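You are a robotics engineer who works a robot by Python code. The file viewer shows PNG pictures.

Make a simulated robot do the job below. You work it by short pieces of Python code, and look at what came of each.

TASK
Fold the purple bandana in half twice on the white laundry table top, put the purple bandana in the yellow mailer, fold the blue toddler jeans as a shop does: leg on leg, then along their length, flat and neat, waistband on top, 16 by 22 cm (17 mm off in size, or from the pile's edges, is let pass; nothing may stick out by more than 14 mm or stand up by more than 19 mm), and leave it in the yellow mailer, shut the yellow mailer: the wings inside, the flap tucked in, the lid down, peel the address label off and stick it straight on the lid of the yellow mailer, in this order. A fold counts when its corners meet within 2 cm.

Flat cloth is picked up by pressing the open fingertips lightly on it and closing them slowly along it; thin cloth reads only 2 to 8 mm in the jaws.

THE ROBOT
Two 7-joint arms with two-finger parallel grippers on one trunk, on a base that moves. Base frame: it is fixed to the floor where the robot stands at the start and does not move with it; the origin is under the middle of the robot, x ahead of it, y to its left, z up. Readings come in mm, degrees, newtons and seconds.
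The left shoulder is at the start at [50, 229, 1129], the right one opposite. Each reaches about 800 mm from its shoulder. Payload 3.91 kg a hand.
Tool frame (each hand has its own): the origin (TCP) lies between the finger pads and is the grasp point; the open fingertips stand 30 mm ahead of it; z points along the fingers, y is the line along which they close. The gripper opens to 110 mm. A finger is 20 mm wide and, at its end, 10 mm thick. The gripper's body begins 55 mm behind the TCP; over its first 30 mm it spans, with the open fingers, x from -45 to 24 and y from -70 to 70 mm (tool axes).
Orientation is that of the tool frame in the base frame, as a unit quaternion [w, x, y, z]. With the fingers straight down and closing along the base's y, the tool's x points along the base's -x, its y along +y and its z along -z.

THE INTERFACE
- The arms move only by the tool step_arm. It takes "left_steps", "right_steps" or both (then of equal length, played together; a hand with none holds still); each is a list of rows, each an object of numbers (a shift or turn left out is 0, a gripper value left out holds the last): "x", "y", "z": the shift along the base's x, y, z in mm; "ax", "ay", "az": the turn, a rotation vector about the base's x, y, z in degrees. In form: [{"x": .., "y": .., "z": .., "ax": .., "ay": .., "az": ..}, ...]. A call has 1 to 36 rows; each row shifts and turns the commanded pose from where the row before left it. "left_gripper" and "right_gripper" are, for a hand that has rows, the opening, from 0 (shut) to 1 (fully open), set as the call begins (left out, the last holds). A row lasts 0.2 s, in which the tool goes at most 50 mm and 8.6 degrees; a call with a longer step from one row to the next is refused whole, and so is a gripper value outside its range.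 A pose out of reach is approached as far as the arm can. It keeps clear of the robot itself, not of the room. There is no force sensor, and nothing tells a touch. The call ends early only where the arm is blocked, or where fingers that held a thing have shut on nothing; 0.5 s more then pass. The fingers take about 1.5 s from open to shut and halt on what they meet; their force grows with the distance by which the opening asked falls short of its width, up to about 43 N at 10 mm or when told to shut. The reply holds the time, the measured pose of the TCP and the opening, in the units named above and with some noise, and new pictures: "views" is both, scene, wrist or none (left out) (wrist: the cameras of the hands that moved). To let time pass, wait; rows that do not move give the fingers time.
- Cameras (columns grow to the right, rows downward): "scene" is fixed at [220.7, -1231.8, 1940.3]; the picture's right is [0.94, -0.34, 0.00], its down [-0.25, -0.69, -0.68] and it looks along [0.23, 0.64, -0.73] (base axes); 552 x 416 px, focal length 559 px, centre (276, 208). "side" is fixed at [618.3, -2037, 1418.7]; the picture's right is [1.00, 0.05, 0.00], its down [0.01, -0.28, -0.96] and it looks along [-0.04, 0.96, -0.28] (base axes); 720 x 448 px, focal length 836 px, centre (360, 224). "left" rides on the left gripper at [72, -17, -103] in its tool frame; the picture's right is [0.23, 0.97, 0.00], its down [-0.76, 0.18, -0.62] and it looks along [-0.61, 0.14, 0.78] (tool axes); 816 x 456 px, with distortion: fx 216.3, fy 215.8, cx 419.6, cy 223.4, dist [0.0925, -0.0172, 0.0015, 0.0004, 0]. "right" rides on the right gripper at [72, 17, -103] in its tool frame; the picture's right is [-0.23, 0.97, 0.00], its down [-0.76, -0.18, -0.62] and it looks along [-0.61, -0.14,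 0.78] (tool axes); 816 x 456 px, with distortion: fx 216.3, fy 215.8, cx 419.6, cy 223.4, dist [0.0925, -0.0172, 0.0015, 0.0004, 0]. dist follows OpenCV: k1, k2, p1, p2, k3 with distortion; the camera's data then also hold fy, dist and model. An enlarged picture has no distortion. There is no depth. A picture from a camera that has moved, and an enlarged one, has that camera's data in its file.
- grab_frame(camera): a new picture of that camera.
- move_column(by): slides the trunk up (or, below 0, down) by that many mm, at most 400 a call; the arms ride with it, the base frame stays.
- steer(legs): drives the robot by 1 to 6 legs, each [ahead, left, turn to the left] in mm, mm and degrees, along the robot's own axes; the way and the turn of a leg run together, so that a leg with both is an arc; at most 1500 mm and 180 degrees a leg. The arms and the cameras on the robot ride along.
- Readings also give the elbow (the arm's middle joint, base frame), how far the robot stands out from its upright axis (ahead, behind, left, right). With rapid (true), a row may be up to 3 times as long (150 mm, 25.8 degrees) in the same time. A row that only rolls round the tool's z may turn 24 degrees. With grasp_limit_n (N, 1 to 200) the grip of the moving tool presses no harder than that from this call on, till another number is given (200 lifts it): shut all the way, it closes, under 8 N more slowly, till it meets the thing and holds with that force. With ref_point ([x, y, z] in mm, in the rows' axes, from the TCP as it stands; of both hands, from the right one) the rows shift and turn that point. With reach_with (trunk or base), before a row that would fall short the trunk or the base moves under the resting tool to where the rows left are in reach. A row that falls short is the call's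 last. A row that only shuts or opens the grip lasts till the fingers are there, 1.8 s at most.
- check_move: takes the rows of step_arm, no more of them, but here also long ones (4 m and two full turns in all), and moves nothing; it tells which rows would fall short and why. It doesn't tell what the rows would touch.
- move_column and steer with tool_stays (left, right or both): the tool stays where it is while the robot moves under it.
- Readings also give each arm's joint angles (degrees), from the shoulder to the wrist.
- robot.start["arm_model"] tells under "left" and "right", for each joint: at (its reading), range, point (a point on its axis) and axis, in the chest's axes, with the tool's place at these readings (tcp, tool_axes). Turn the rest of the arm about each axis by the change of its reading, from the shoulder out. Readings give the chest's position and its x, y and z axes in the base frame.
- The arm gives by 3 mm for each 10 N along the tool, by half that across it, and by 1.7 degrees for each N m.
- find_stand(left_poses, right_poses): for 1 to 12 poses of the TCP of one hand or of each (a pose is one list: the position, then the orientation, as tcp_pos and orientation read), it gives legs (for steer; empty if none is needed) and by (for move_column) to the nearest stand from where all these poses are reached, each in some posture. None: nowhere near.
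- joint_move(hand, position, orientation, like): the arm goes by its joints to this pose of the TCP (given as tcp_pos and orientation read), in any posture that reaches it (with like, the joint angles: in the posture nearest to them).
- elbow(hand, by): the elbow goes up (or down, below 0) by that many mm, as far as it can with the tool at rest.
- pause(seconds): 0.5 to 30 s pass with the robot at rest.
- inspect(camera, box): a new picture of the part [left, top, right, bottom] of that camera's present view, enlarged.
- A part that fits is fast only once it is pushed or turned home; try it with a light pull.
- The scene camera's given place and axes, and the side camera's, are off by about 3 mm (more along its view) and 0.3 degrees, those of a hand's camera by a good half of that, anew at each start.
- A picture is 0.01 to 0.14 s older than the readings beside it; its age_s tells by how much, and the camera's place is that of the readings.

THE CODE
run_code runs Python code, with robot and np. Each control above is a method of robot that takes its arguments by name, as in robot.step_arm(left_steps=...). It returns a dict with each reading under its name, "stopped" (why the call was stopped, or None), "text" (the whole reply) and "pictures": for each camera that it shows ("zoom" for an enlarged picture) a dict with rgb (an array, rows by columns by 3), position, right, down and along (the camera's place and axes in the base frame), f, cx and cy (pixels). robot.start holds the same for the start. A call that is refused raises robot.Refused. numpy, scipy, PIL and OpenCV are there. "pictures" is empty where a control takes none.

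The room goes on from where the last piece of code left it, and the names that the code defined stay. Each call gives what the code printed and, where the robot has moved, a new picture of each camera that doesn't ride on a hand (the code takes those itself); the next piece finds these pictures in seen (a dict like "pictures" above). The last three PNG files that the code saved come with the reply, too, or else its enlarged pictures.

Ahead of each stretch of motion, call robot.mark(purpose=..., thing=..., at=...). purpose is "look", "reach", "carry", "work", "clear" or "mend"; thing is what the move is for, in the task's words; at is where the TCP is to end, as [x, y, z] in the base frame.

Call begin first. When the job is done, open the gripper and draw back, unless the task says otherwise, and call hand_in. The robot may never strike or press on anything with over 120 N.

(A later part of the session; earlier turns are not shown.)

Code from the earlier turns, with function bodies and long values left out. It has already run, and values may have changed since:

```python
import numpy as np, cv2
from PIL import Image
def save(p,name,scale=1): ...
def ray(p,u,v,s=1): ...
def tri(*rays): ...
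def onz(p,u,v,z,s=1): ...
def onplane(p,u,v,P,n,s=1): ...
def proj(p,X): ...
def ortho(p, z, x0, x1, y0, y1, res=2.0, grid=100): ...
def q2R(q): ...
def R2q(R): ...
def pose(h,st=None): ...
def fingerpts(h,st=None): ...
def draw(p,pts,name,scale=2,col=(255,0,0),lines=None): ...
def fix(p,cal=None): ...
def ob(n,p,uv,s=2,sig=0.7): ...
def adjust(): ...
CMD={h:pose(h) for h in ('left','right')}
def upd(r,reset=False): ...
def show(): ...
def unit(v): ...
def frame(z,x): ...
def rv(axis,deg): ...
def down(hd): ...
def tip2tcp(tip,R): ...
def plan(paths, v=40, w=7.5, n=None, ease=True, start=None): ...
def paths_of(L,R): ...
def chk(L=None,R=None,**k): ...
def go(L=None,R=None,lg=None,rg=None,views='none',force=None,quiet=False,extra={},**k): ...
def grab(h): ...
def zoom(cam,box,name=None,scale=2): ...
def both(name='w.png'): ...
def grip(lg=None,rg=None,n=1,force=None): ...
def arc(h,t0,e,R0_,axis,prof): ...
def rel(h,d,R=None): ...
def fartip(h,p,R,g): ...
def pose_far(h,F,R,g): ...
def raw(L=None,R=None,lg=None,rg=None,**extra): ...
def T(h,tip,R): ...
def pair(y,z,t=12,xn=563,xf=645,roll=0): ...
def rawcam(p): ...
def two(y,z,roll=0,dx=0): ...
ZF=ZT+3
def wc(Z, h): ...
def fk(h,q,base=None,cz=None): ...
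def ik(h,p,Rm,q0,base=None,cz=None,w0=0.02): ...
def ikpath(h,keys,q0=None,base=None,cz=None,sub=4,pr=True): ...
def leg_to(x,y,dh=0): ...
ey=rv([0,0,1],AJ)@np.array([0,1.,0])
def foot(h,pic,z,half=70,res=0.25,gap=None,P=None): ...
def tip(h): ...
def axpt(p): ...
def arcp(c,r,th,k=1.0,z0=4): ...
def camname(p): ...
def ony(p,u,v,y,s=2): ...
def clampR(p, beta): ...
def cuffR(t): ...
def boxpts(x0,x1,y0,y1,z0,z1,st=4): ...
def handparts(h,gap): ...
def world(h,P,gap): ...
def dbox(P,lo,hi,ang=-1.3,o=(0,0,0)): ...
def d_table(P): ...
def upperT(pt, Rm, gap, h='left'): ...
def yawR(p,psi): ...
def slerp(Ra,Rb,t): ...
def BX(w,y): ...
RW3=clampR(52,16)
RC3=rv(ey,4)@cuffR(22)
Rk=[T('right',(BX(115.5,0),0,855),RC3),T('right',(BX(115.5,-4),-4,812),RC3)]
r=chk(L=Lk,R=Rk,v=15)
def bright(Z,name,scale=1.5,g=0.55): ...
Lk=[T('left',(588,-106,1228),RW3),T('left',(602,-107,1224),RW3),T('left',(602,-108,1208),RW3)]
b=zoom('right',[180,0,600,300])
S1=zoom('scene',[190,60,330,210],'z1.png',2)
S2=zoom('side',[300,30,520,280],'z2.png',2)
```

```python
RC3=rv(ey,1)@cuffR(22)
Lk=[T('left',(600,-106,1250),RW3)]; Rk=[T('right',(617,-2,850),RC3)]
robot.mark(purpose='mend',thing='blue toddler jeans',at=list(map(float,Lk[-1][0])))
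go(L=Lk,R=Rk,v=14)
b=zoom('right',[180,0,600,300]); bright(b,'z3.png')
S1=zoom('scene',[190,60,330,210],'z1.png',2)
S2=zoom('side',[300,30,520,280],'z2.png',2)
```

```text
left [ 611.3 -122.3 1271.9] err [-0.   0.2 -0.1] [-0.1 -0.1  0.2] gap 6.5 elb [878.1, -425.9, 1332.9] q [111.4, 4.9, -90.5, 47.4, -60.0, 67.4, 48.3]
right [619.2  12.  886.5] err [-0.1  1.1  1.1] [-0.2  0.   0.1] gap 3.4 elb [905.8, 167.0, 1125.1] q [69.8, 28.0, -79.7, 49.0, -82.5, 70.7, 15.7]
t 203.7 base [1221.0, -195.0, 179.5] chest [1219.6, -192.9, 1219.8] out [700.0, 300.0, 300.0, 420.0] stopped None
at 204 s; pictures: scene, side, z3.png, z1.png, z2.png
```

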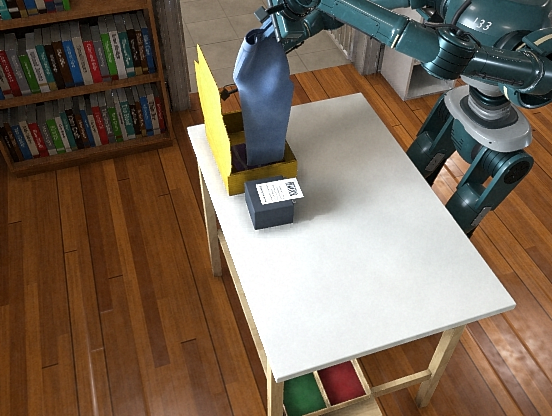

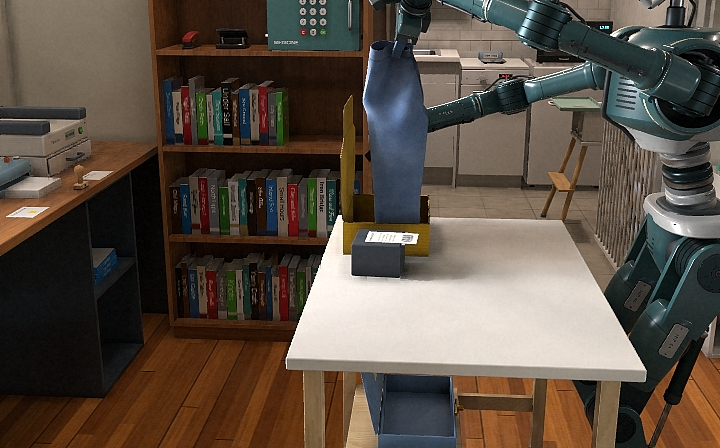

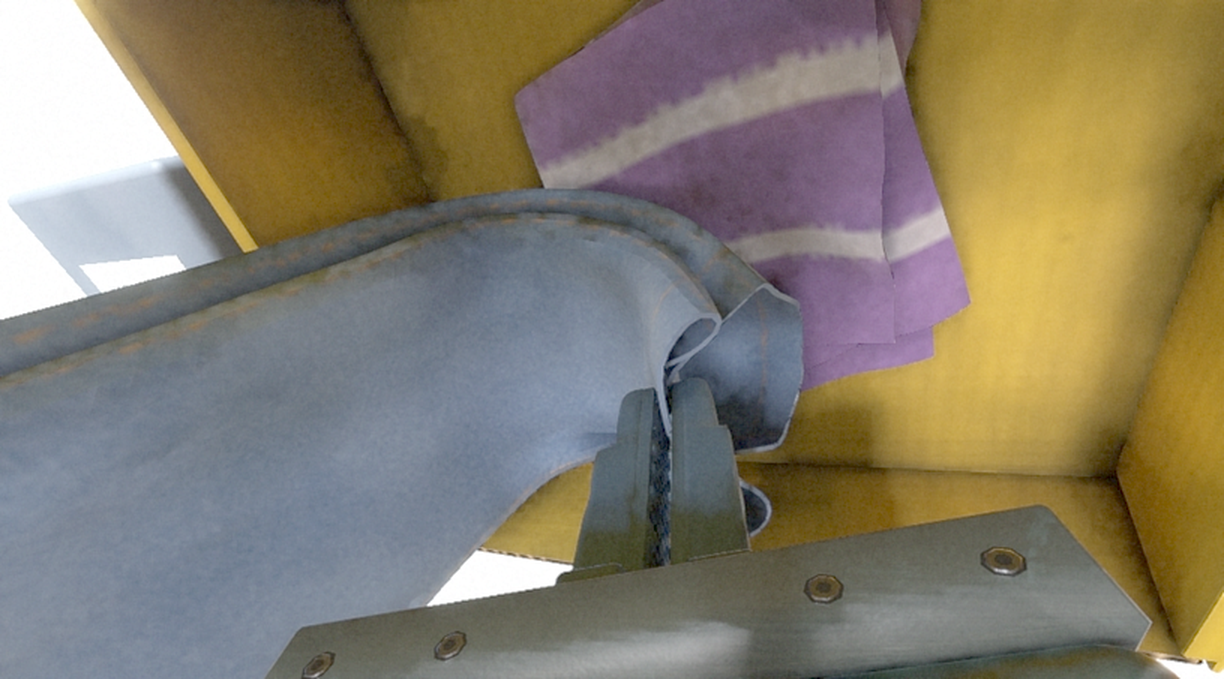

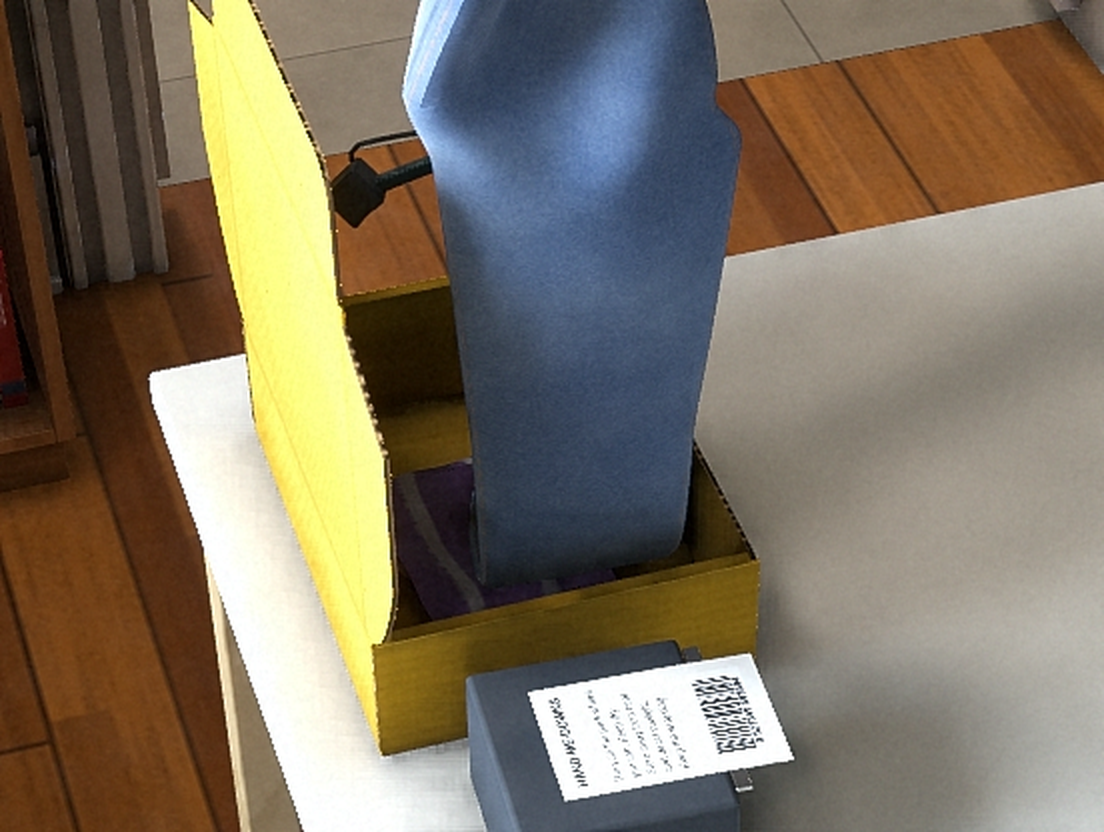

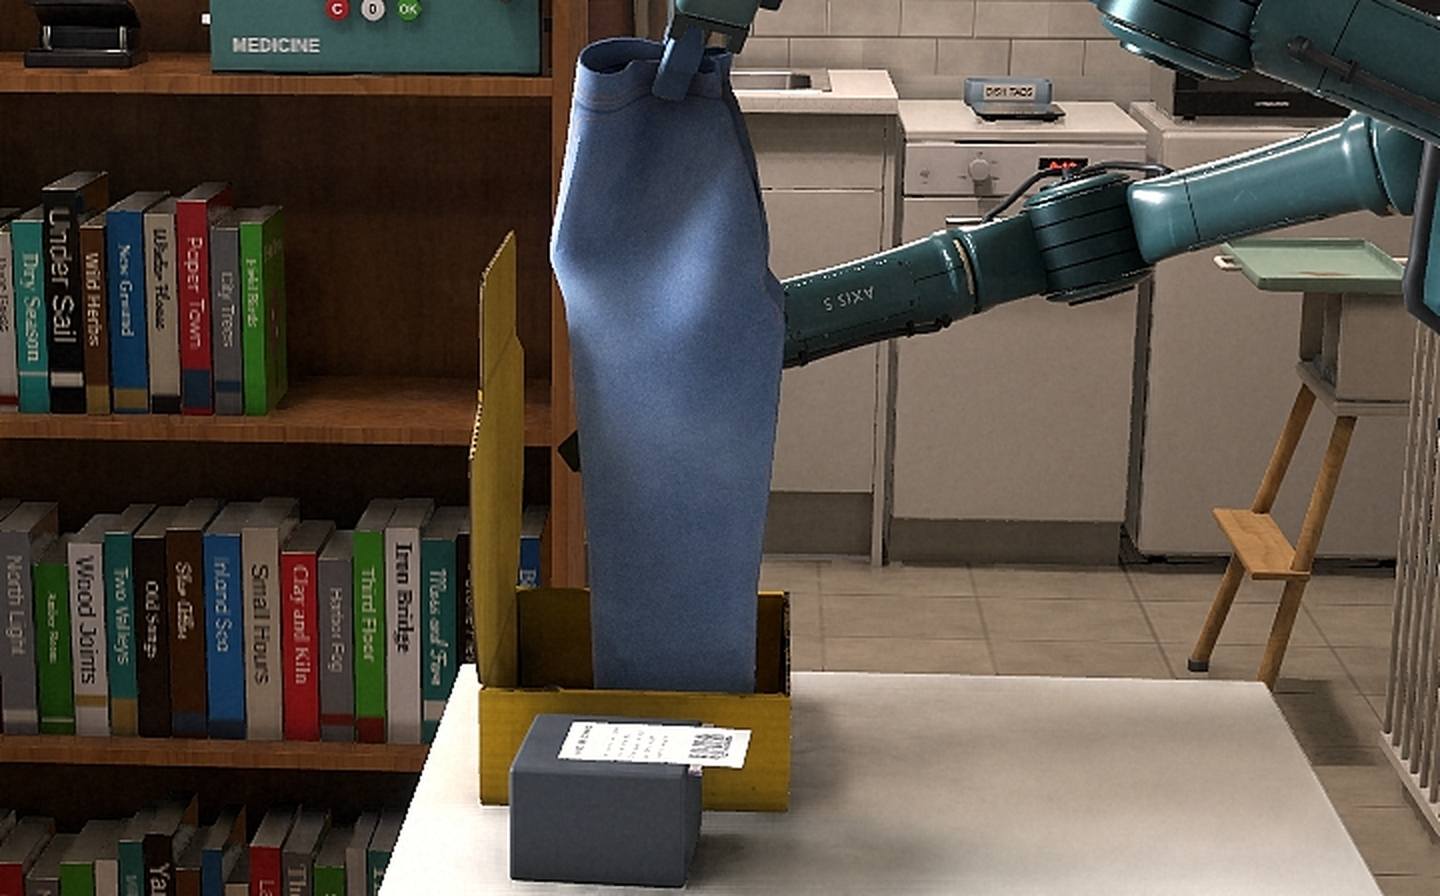

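```python
Lk=[T('left',(601,-108,1228),RW3),T('left',(601,-110,1208),RW3)]; Rk=[T('right',(616,-3,826),RC3),T('right',(615.5,-3,808),RC3)]
robot.mark(purpose='carry',thing='blue toddler jeans',at=list(map(float,Rk[-1][0])))
go(L=Lk,R=Rk,v=12)
b=zoom('right',[180,0,600,300]); bright(b,'z3.png')
S1=zoom('scene',[190,60,330,210],'z1.png',2)
S2=zoom('side',[300,30,520,280],'z2.png',2)
```

```text
left [ 612.3 -126.3 1229.2] err [-0.   0.2 -0.8] [-0.1 -0.1  0.2] gap 6.5 elb [873.0, -445.0, 1314.1] q [107.9, 8.6, -92.2, 55.1, -62.2, 62.0, 50.2]
right [617.6  12.  844.1] err [-0.2  2.1  0.7] [-0.2  0.1  0.1] gap 3.4 elb [904.1, 145.8, 1107.0] q [66.5, 23.7, -79.5, 40.5, -82.2, 67.8, 10.0]
t 206.0 base [1221.0, -194.9, 179.5] chest [1219.6, -192.9, 1219.8] out [700.0, 300.0, 320.0, 400.0] stopped None
at 206 s; pictures: scene, side, z3.png, z1.png, z2.png
```

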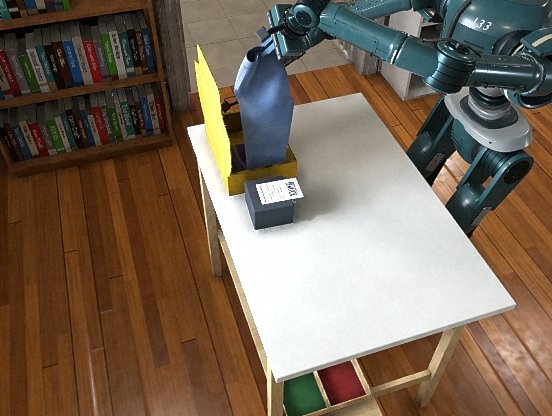

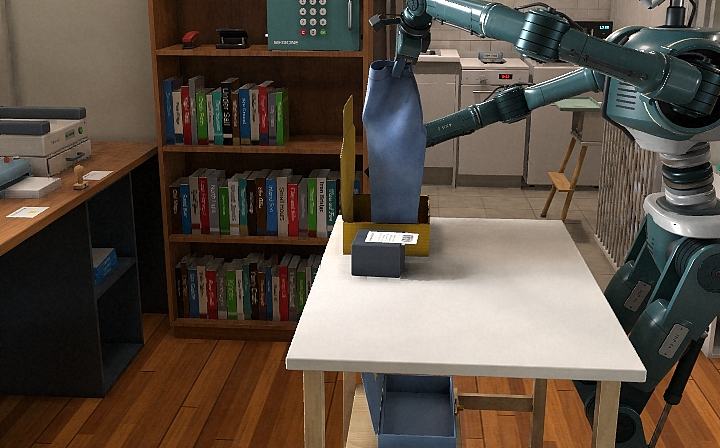

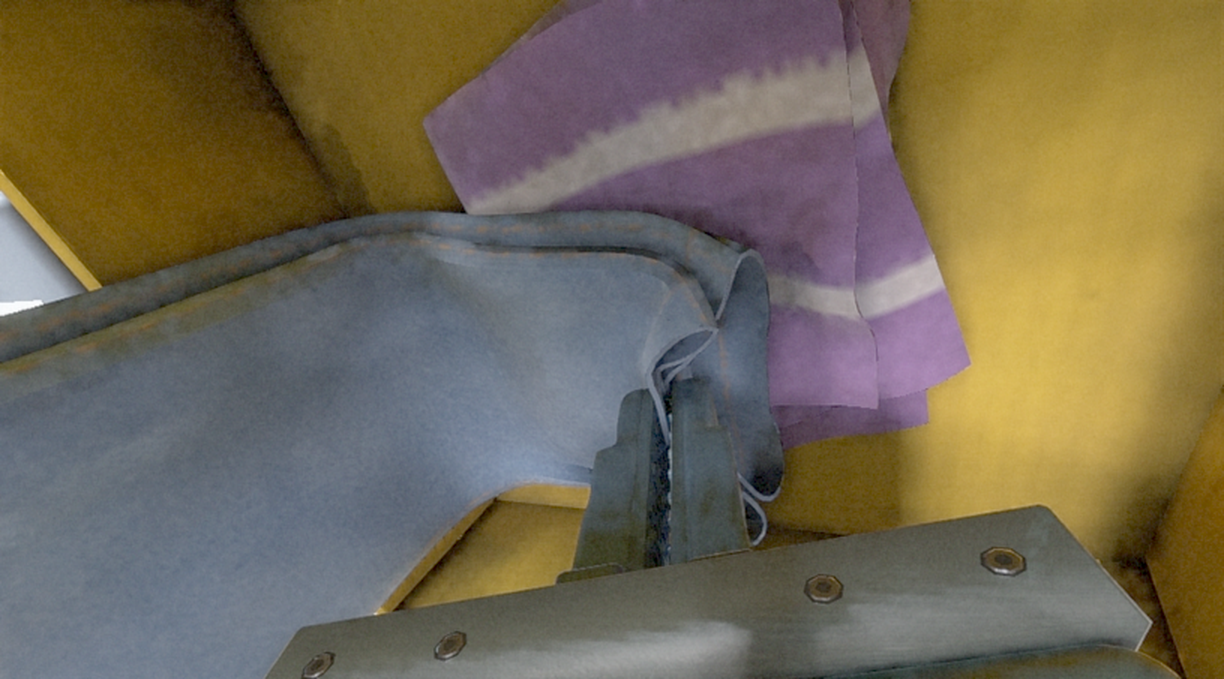

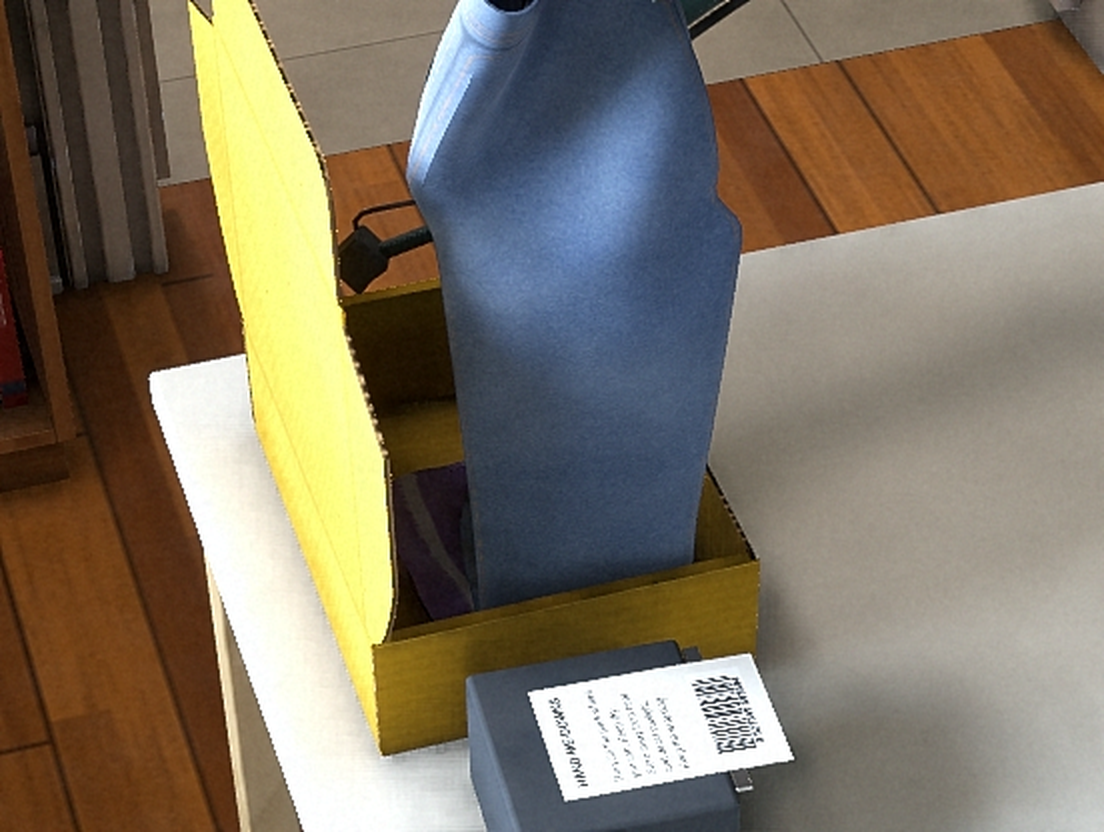

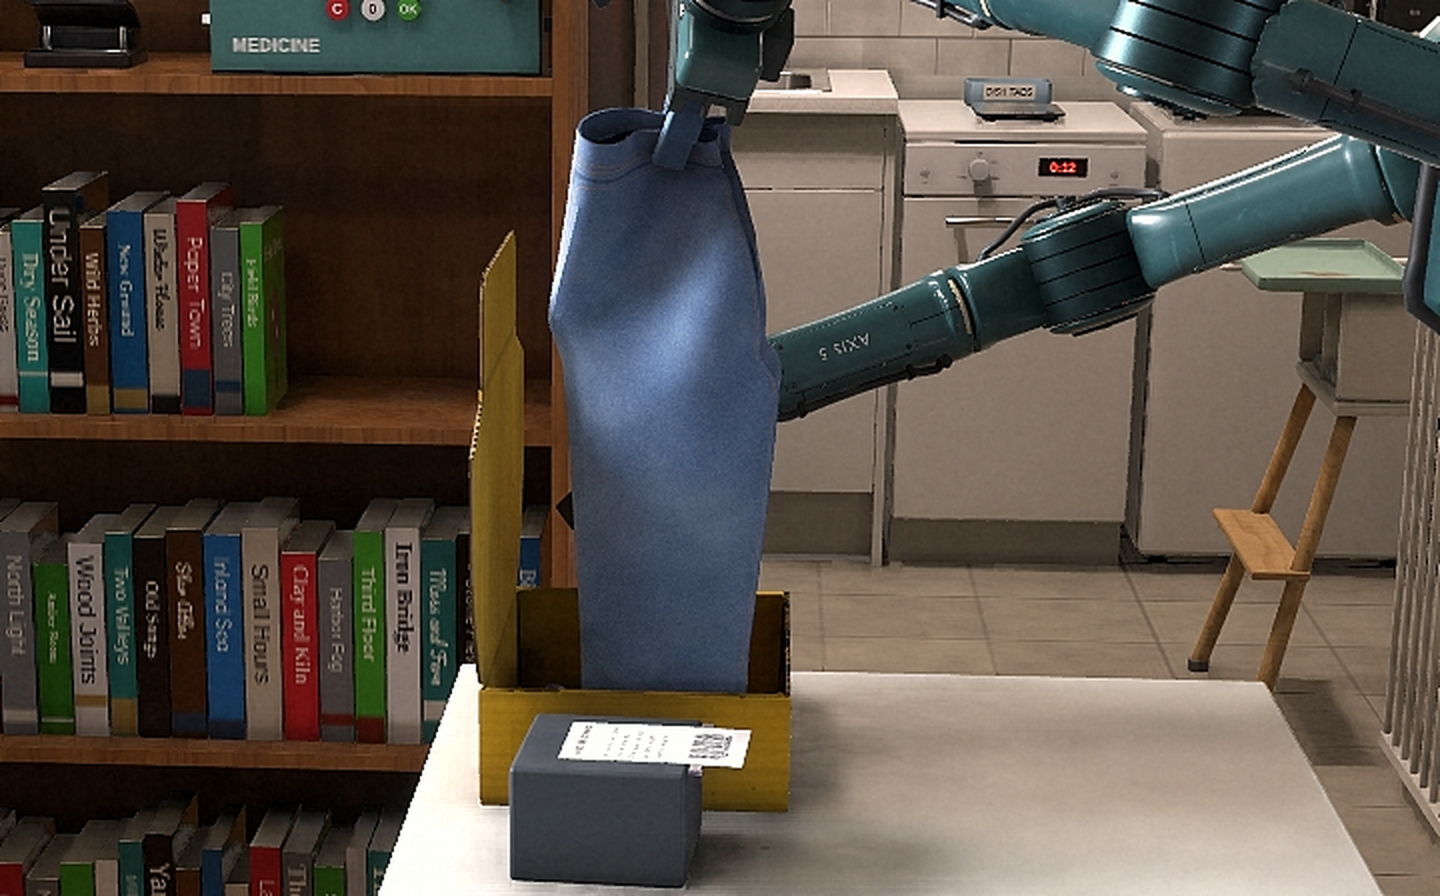

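```python
Zc=zoom('right',[400,110,540,220]); bright(Zc,'z1.png',1.5)
q=wc(b,'right')
for n_,(uu,vv),zz in [('A',(927,423),782.5),('C',(969,365),785.5),('D',(878,407),787.5)]:
    print(n_,onz(q,uu,vv,zz,1.5))
print('spine corner',onz(q,423,122,792,1.5))
for uv in ((0,318),(100,285),(200,258),(300,230),(400,212),(500,212),(620,212)):
    o,d=ray(q,*uv,1.5); print(uv,[(o+d*(xx-o[0])/d[0]).round(0) for xx in (548,555,562)])
```

```text
A [633.7  66.6 782.5]
C [614.6  75.7 785.5]
D [625.1  53.8 787.5]
spine corner [530.7 -60.1 792. ]
(0, 318) [array([ 548.,  895., 1141.]), array([ 555., 2801., 1635.]), array([ 562., 4707., 2129.])]
(100, 285) [array([ 548.,  586., 1117.]), array([ 555., 1783., 1556.]), array([ 562., 2979., 1994.])]
(200, 258) [array([ 548., 1985., 1880.]), array([ 555., 6403., 4075.]), array([  562., 10821.,  6270.])]
(300, 230) [array([  548., -1082.,   159.]), array([  555., -3729., -1611.]), array([  562., -6375., -3380.])]
(400, 212) [array([548., -57., 816.]), array([ 555., -344.,  561.]), array([ 562., -631.,  305.])]
(500, 212) [array([548.,  34., 887.]), array([555., -43., 797.]), array([ 562., -119.,  706.])]
(620, 212) [array([548.,  54., 903.]), array([555.,  23., 848.]), array([562.,  -8., 793.])]
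at 206 s; pictures: z1.png
```

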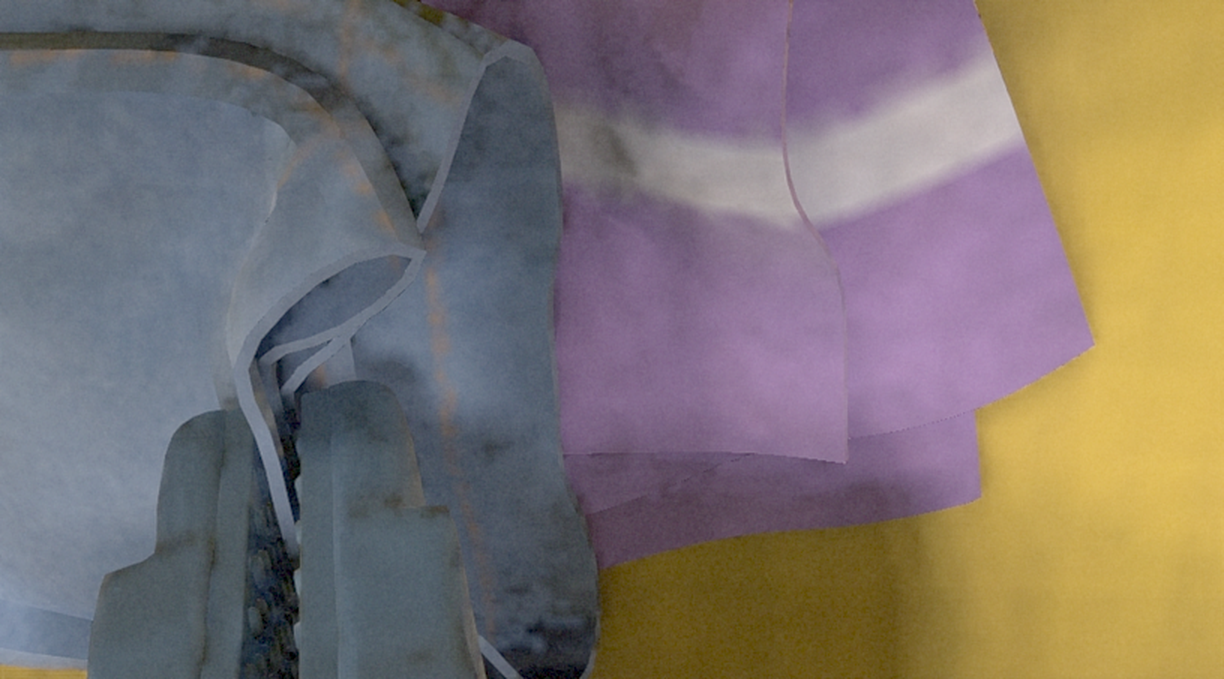

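```python
robot.mark(purpose='mend',thing='blue toddler jeans',at=list(map(float,CMD['right'][0]+[0,8,-4])))
raw(R=[rel('right',d) for d in ([0,1,-3],[0,4.5,-4],[0,8,-4])])
b=zoom('right',[180,0,600,300]); bright(b,'z3.png')
Zc=zoom('right',[400,110,540,220]); bright(Zc,'z1.png',1.5)
```

```text
left [ 612.3 -126.2 1229.5] err [-0.   0.3 -0.5] [-0.1 -0.1  0.2] gap 6.5 elb [873.0, -445.0, 1314.1] q [108.0, 8.6, -92.2, 55.1, -62.2, 62.0, 50.2]
right [617.9  19.3 840.5] err [0.1 1.4 1.1] [-0.2  0.1  0.1] gap 3.4 elb [904.9, 147.0, 1105.1] q [66.1, 23.9, -79.3, 39.4, -81.9, 67.8, 8.6]
t 207.1 base [1221.0, -195.0, 179.5] chest [1219.6, -193.0, 1219.8] out [700.0, 300.0, 320.0, 400.0] stopped None
at 207 s; pictures: scene, side, z3.png, z1.png
```

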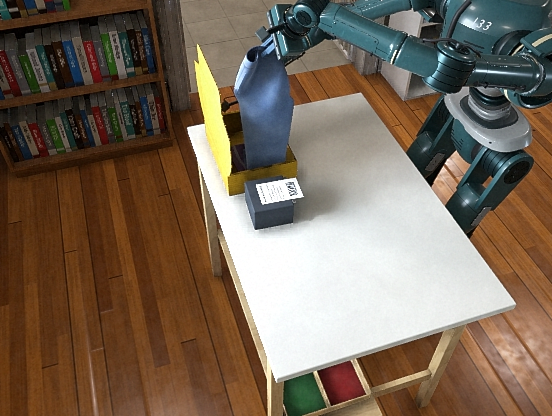

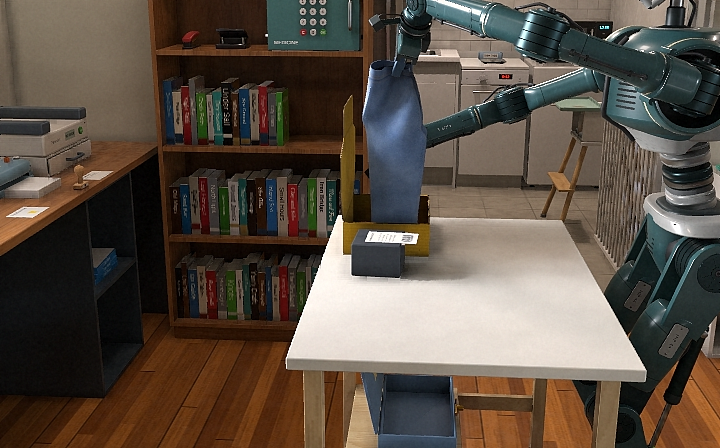

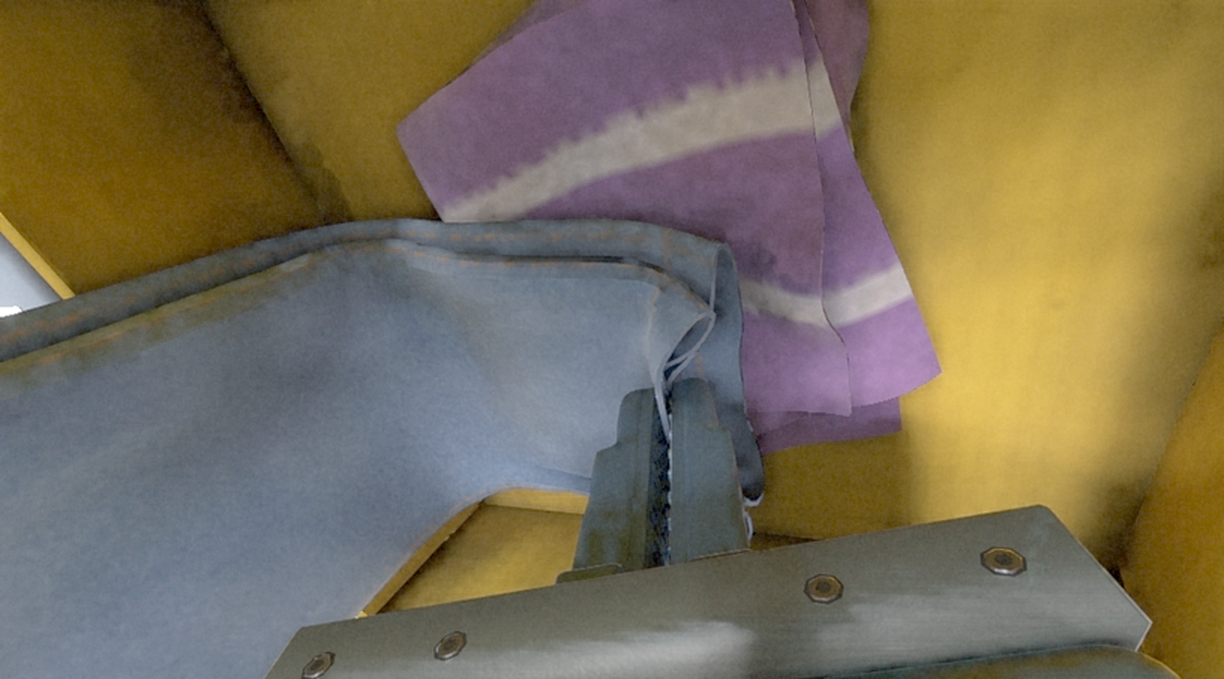

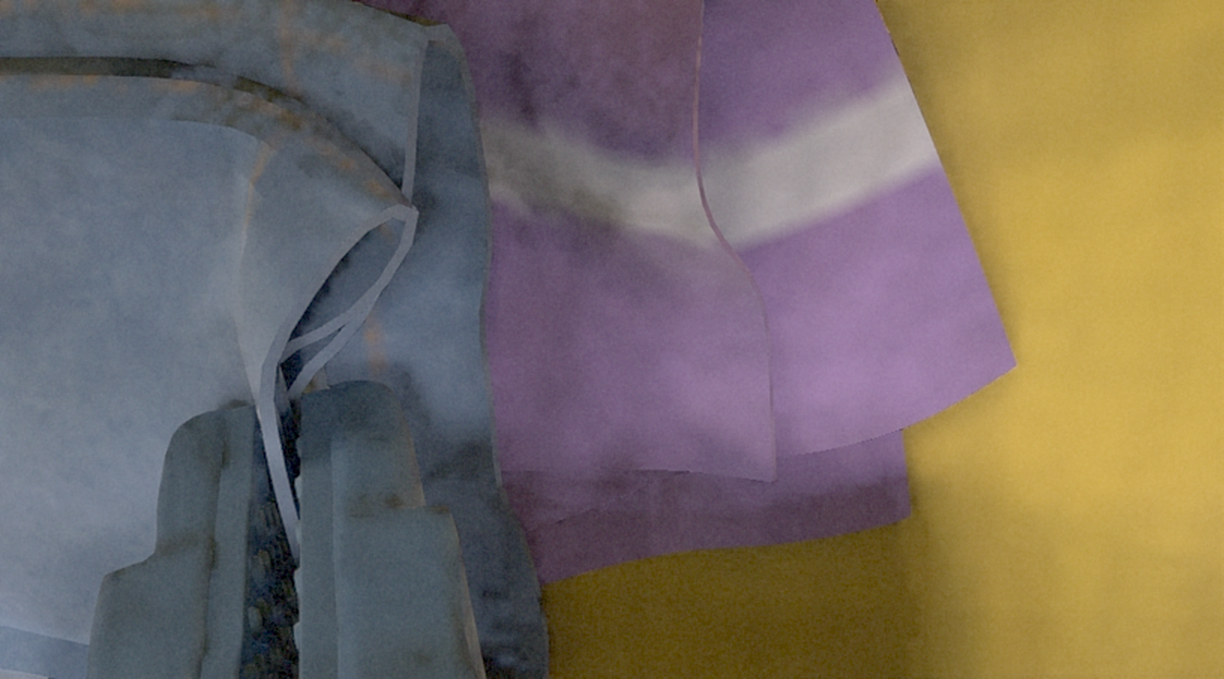

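```python
robot.mark(purpose='clear',thing='blue toddler jeans',at=list(map(float,CMD['right'][0]+[0,45,45])))
RC4=rv(ey,3)@cuffR(8)
raw(R=[rel('right',d,Rm_) for d,Rm_ in (([0,6,0],RC3),([0,13,5],RC3),([-1,24,18],slerp(RC3,RC4,0.3)),([-3,38,32],slerp(RC3,RC4,0.65)),([-5,48,40],RC4))],rg=20)
b=zoom('right',[180,0,600,300]); bright(b,'z3.png')
b0=wc(fix(grab('right')),'right')
im=ortho(b0,785,520,690,-30,110,res=0.2,grid=10); Image.fromarray((255*(im/255.)**0.6).astype(np.uint8)).save('z1.png')
```

```text
left [ 612.3 -126.1 1229.4] err [-0.   0.4 -0.6] [-0.1 -0.1  0.2] gap 6.5 elb [873.0, -445.0, 1314.1] q [108.0, 8.6, -92.2, 55.1, -62.2, 62.0, 50.2]
right [612.6  67.3 880.3] err [-0.2  1.4  0.9] [-0.1  0.  -0. ] gap 20.4 elb [905.1, 171.8, 1138.8] q [73.0, 29.2, -86.0, 48.8, -91.7, 71.4, 19.0]
t 208.7 base [1221.0, -194.9, 179.5] chest [1219.6, -192.9, 1219.8] out [700.0, 300.0, 320.0, 420.0] stopped None
at 209 s; pictures: scene, side, z3.png, z1.png
```

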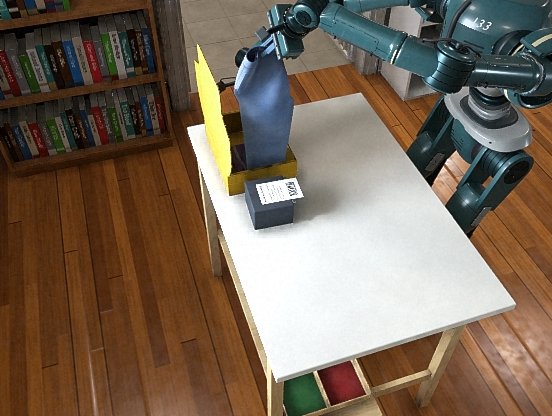

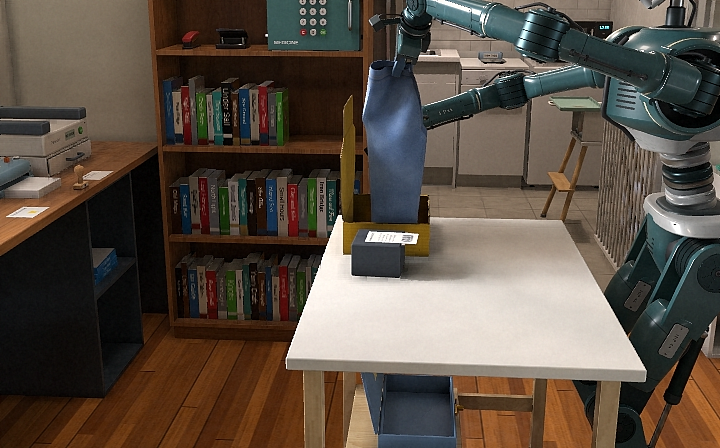

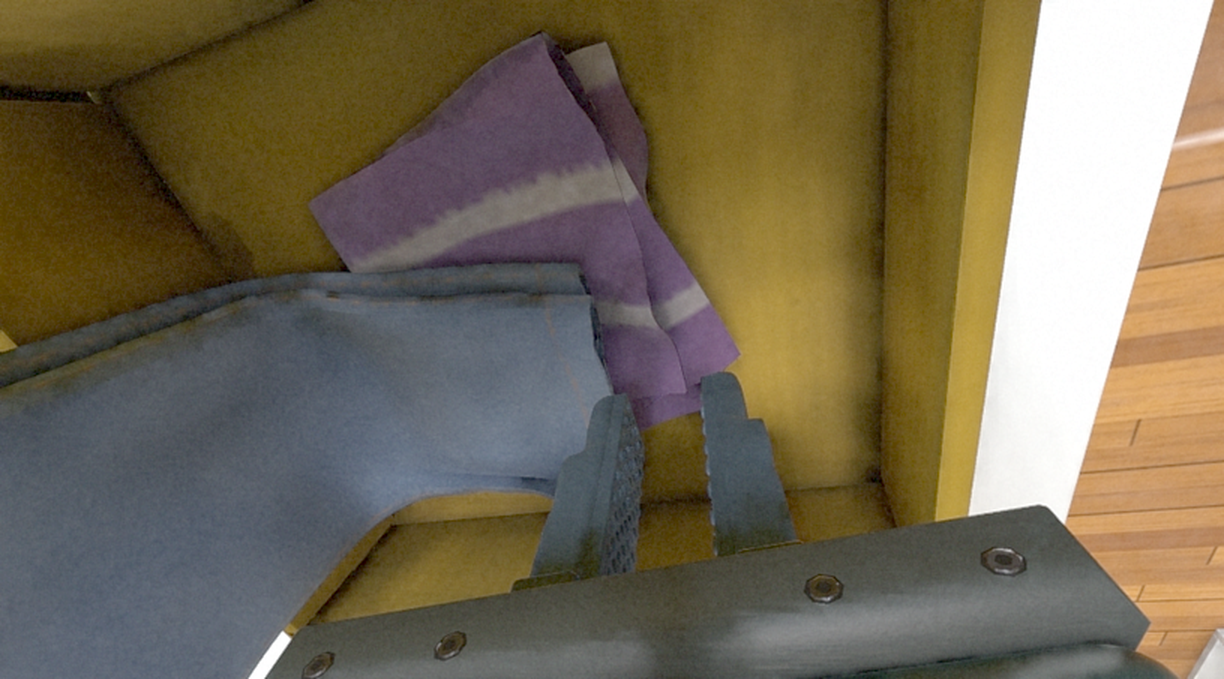

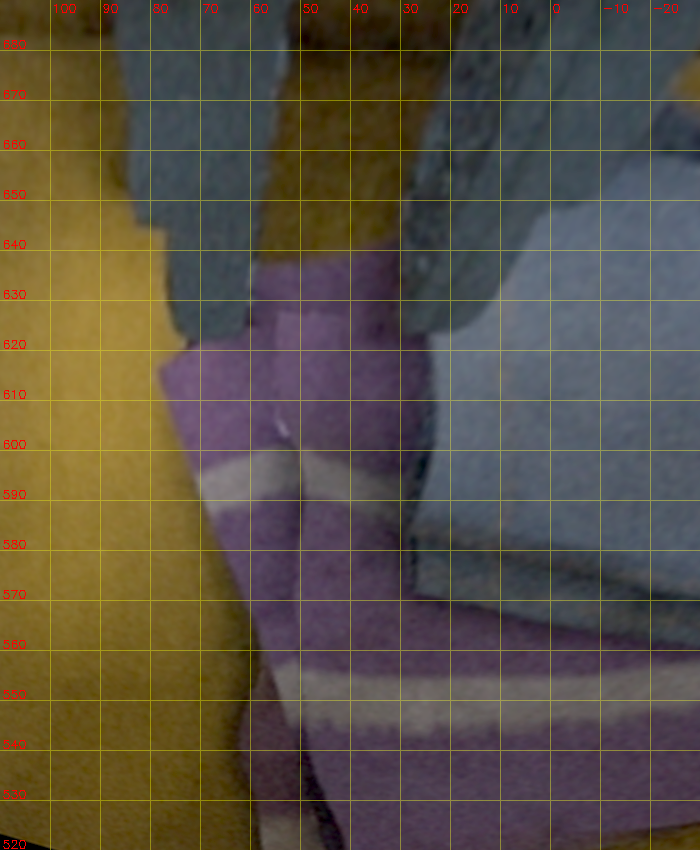

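```python
RC5=rv(ey,1)@cuffR(-2)
Pk=T('right',(608,78.5,ZF+3.0),RC5)
print({k:round(dbox(v,(482,130,770),(692,145,858),ang=0),1) for k,v in world('right',Pk,0).items()})
robot.mark(purpose='mend',thing='purple bandana',at=list(map(float,Pk[0])))
go(R=[(Pk[0]+[0,-2,30],RC5),Pk],rg=0,v=16)
Zc=zoom('right',[330,90,510,230]); bright(Zc,'z1.png',1.5)
```

```text
{'f+': np.float64(37.1), 'f-': np.float64(51.2), 'rail': np.float64(12.1), 'back': np.float64(40.5), 'cam': np.float64(52.2), 'wrist': np.float64(70.4)}
left [ 612.3 -126.1 1229.5] err [-0.   0.4 -0.5] [-0.1 -0.1  0.2] gap 6.5 elb [873.0, -445.0, 1314.1] q [108.0, 8.6, -92.2, 55.1, -62.2, 62.0, 50.2]
right [610.   80.7 821.6] err [0.  1.6 0.4] [-0.1 -0.1  0.2] gap 0.0 elb [891.9, 120.9, 1115.9] q [69.7, 19.0, -90.6, 32.2, -96.5, 69.5, 15.6]
t 210.4 base [1221.0, -195.0, 179.5] chest [1219.6, -192.9, 1219.8] out [710.0, 300.0, 320.0, 360.0] stopped None
at 210 s; pictures: scene, side, z1.png
```

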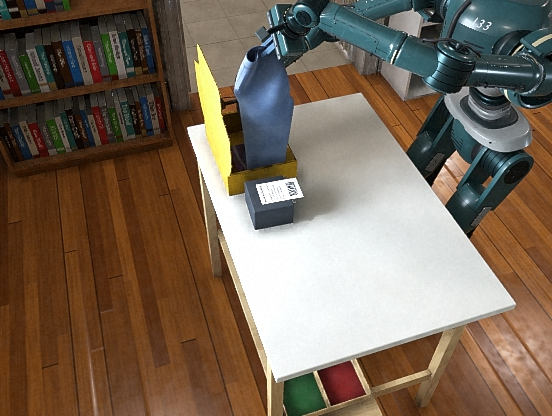

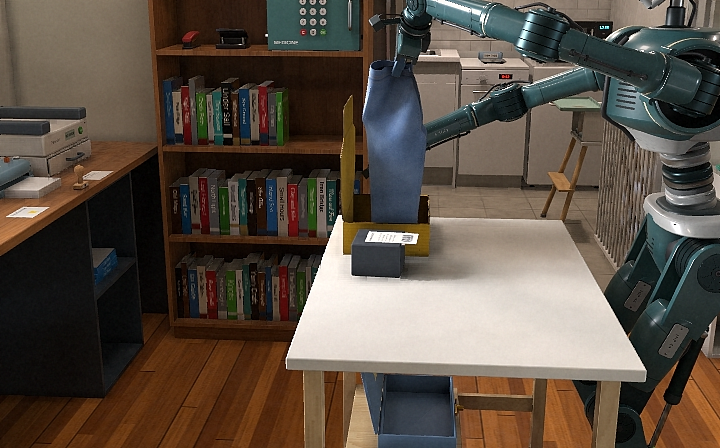

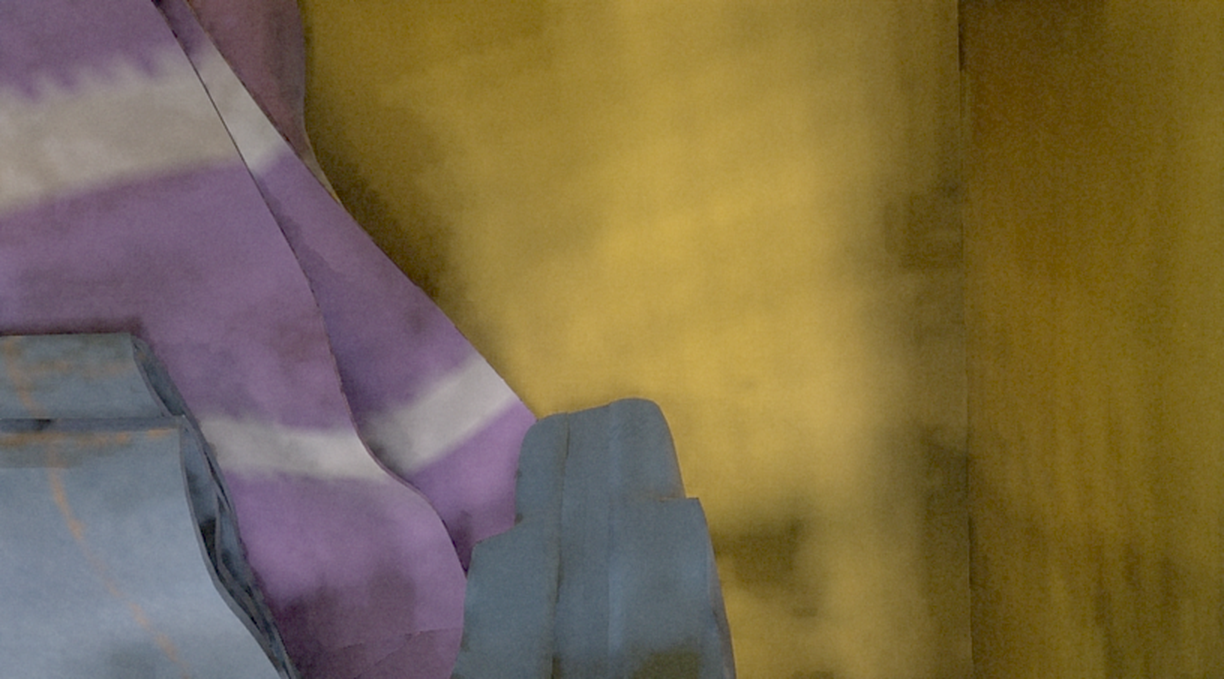

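```python
raw(R=[rel('right',d) for d in ([0,-1,-2.6],[0,-1,-2.6],[3,-4,-2.6],[6.5,-7,-2.6],[8.5,-9,-2.6])])
Zc=zoom('right',[330,90,510,230]); bright(Zc,'z1.png',1.5)
```

```text
left [ 612.6 -126.3 1229.5] err [ 0.3  0.2 -0.5] [-0.1 -0.1  0.2] gap 6.5 elb [873.0, -445.0, 1314.1] q [107.9, 8.6, -92.2, 55.1, -62.2, 62.0, 50.2]
right [616.9  71.7 821.1] err [-1.6  1.6  2.5] [-0.1  0.2  0.1] gap 0.0 elb [895.0, 131.1, 1116.1] q [69.7, 20.9, -91.3, 37.8, -97.5, 69.3, 19.6]
t 211.7 base [1221.0, -195.0, 179.5] chest [1219.9, -193.0, 1219.8] out [700.0, 300.0, 320.0, 380.0] stopped None
at 212 s; pictures: scene, side, z1.png
```

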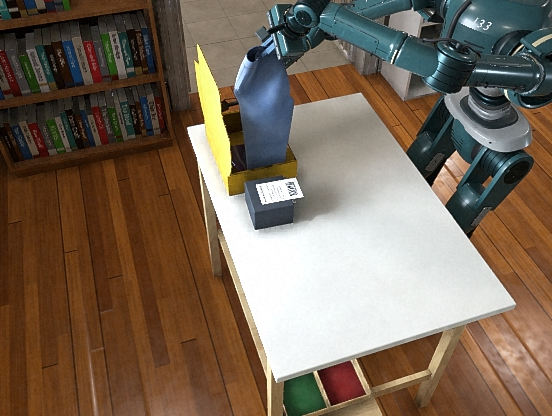

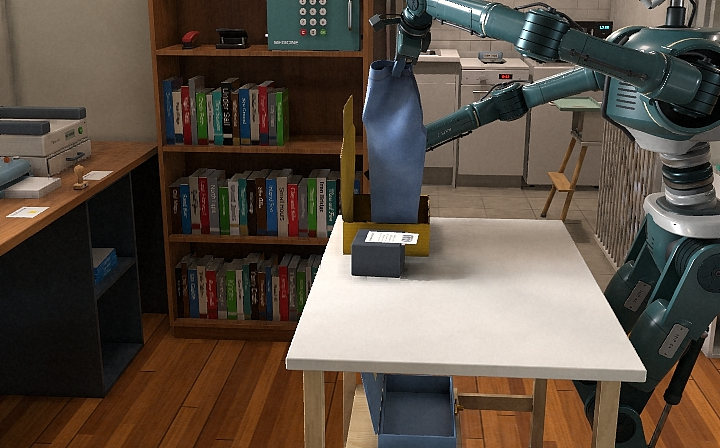

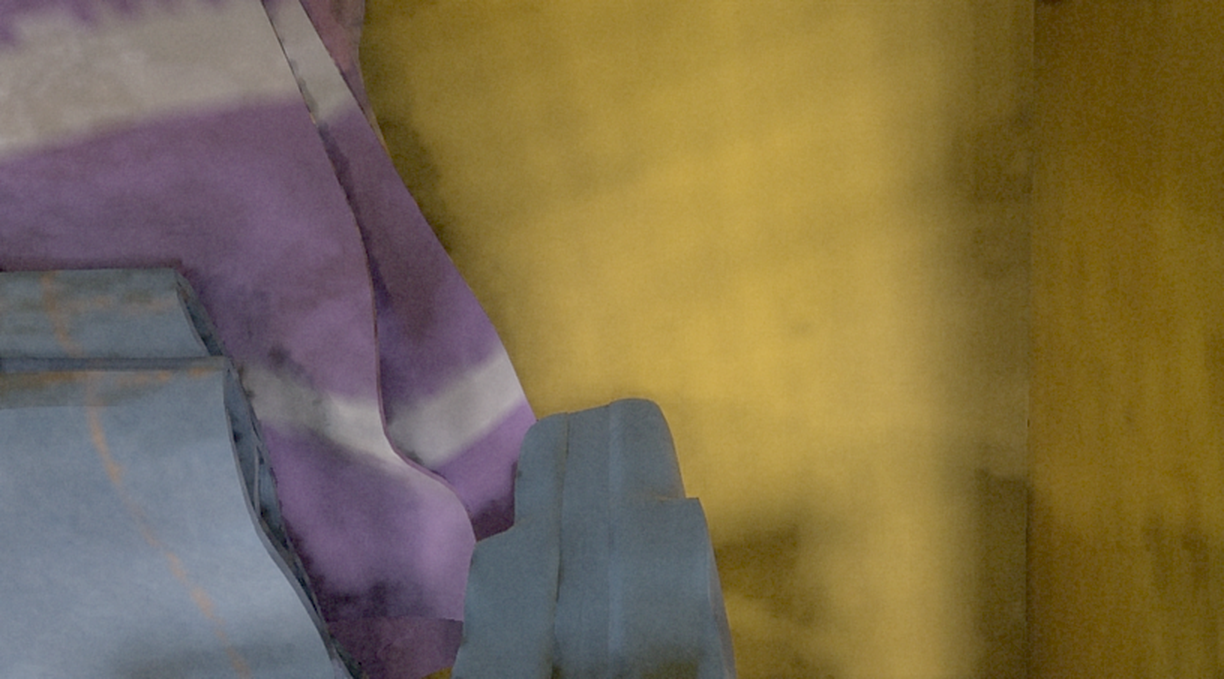

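```python
robot.mark(purpose='clear',thing='purple bandana',at=list(map(float,CMD['right'][0]+[25,10,90])))
go(R=[rel('right',[0,0,20]),rel('right',[8,4,55]),rel('right',[28,12,90],rv(ey,8)@RC5)],v=25)
b=zoom('right',[180,0,600,300]); bright(b,'z3.png')
Zc=zoom('right',[330,50,490,200]); b0=wc(Zc,'right')
im=ortho(b0,785,520,690,-30,110,res=0.2,grid=10); Image.fromarray((255*(im/255.)**0.6).astype(np.uint8)).save('z1.png')
```

```text
left [ 612.3 -126.2 1229.4] err [-0.   0.3 -0.6] [-0.1 -0.1  0.2] gap 6.5 elb [873.1, -445.0, 1315.1] q [107.9, 8.6, -92.2, 55.1, -62.2, 62.0, 50.2]
right [646.2  83.3 908.8] err [-0.3  1.2  0.2] [-0.  -0.1  0.2] gap 0.0 elb [927.8, 221.9, 1168.8] q [78.5, 39.9, -94.2, 73.5, -102.5, 70.4, 37.4]
t 213.8 base [1221.0, -195.0, 179.5] chest [1219.6, -192.9, 1220.2] out [680.0, 300.0, 320.0, 470.0] stopped None
at 214 s; pictures: scene, side, z3.png, z1.png
```

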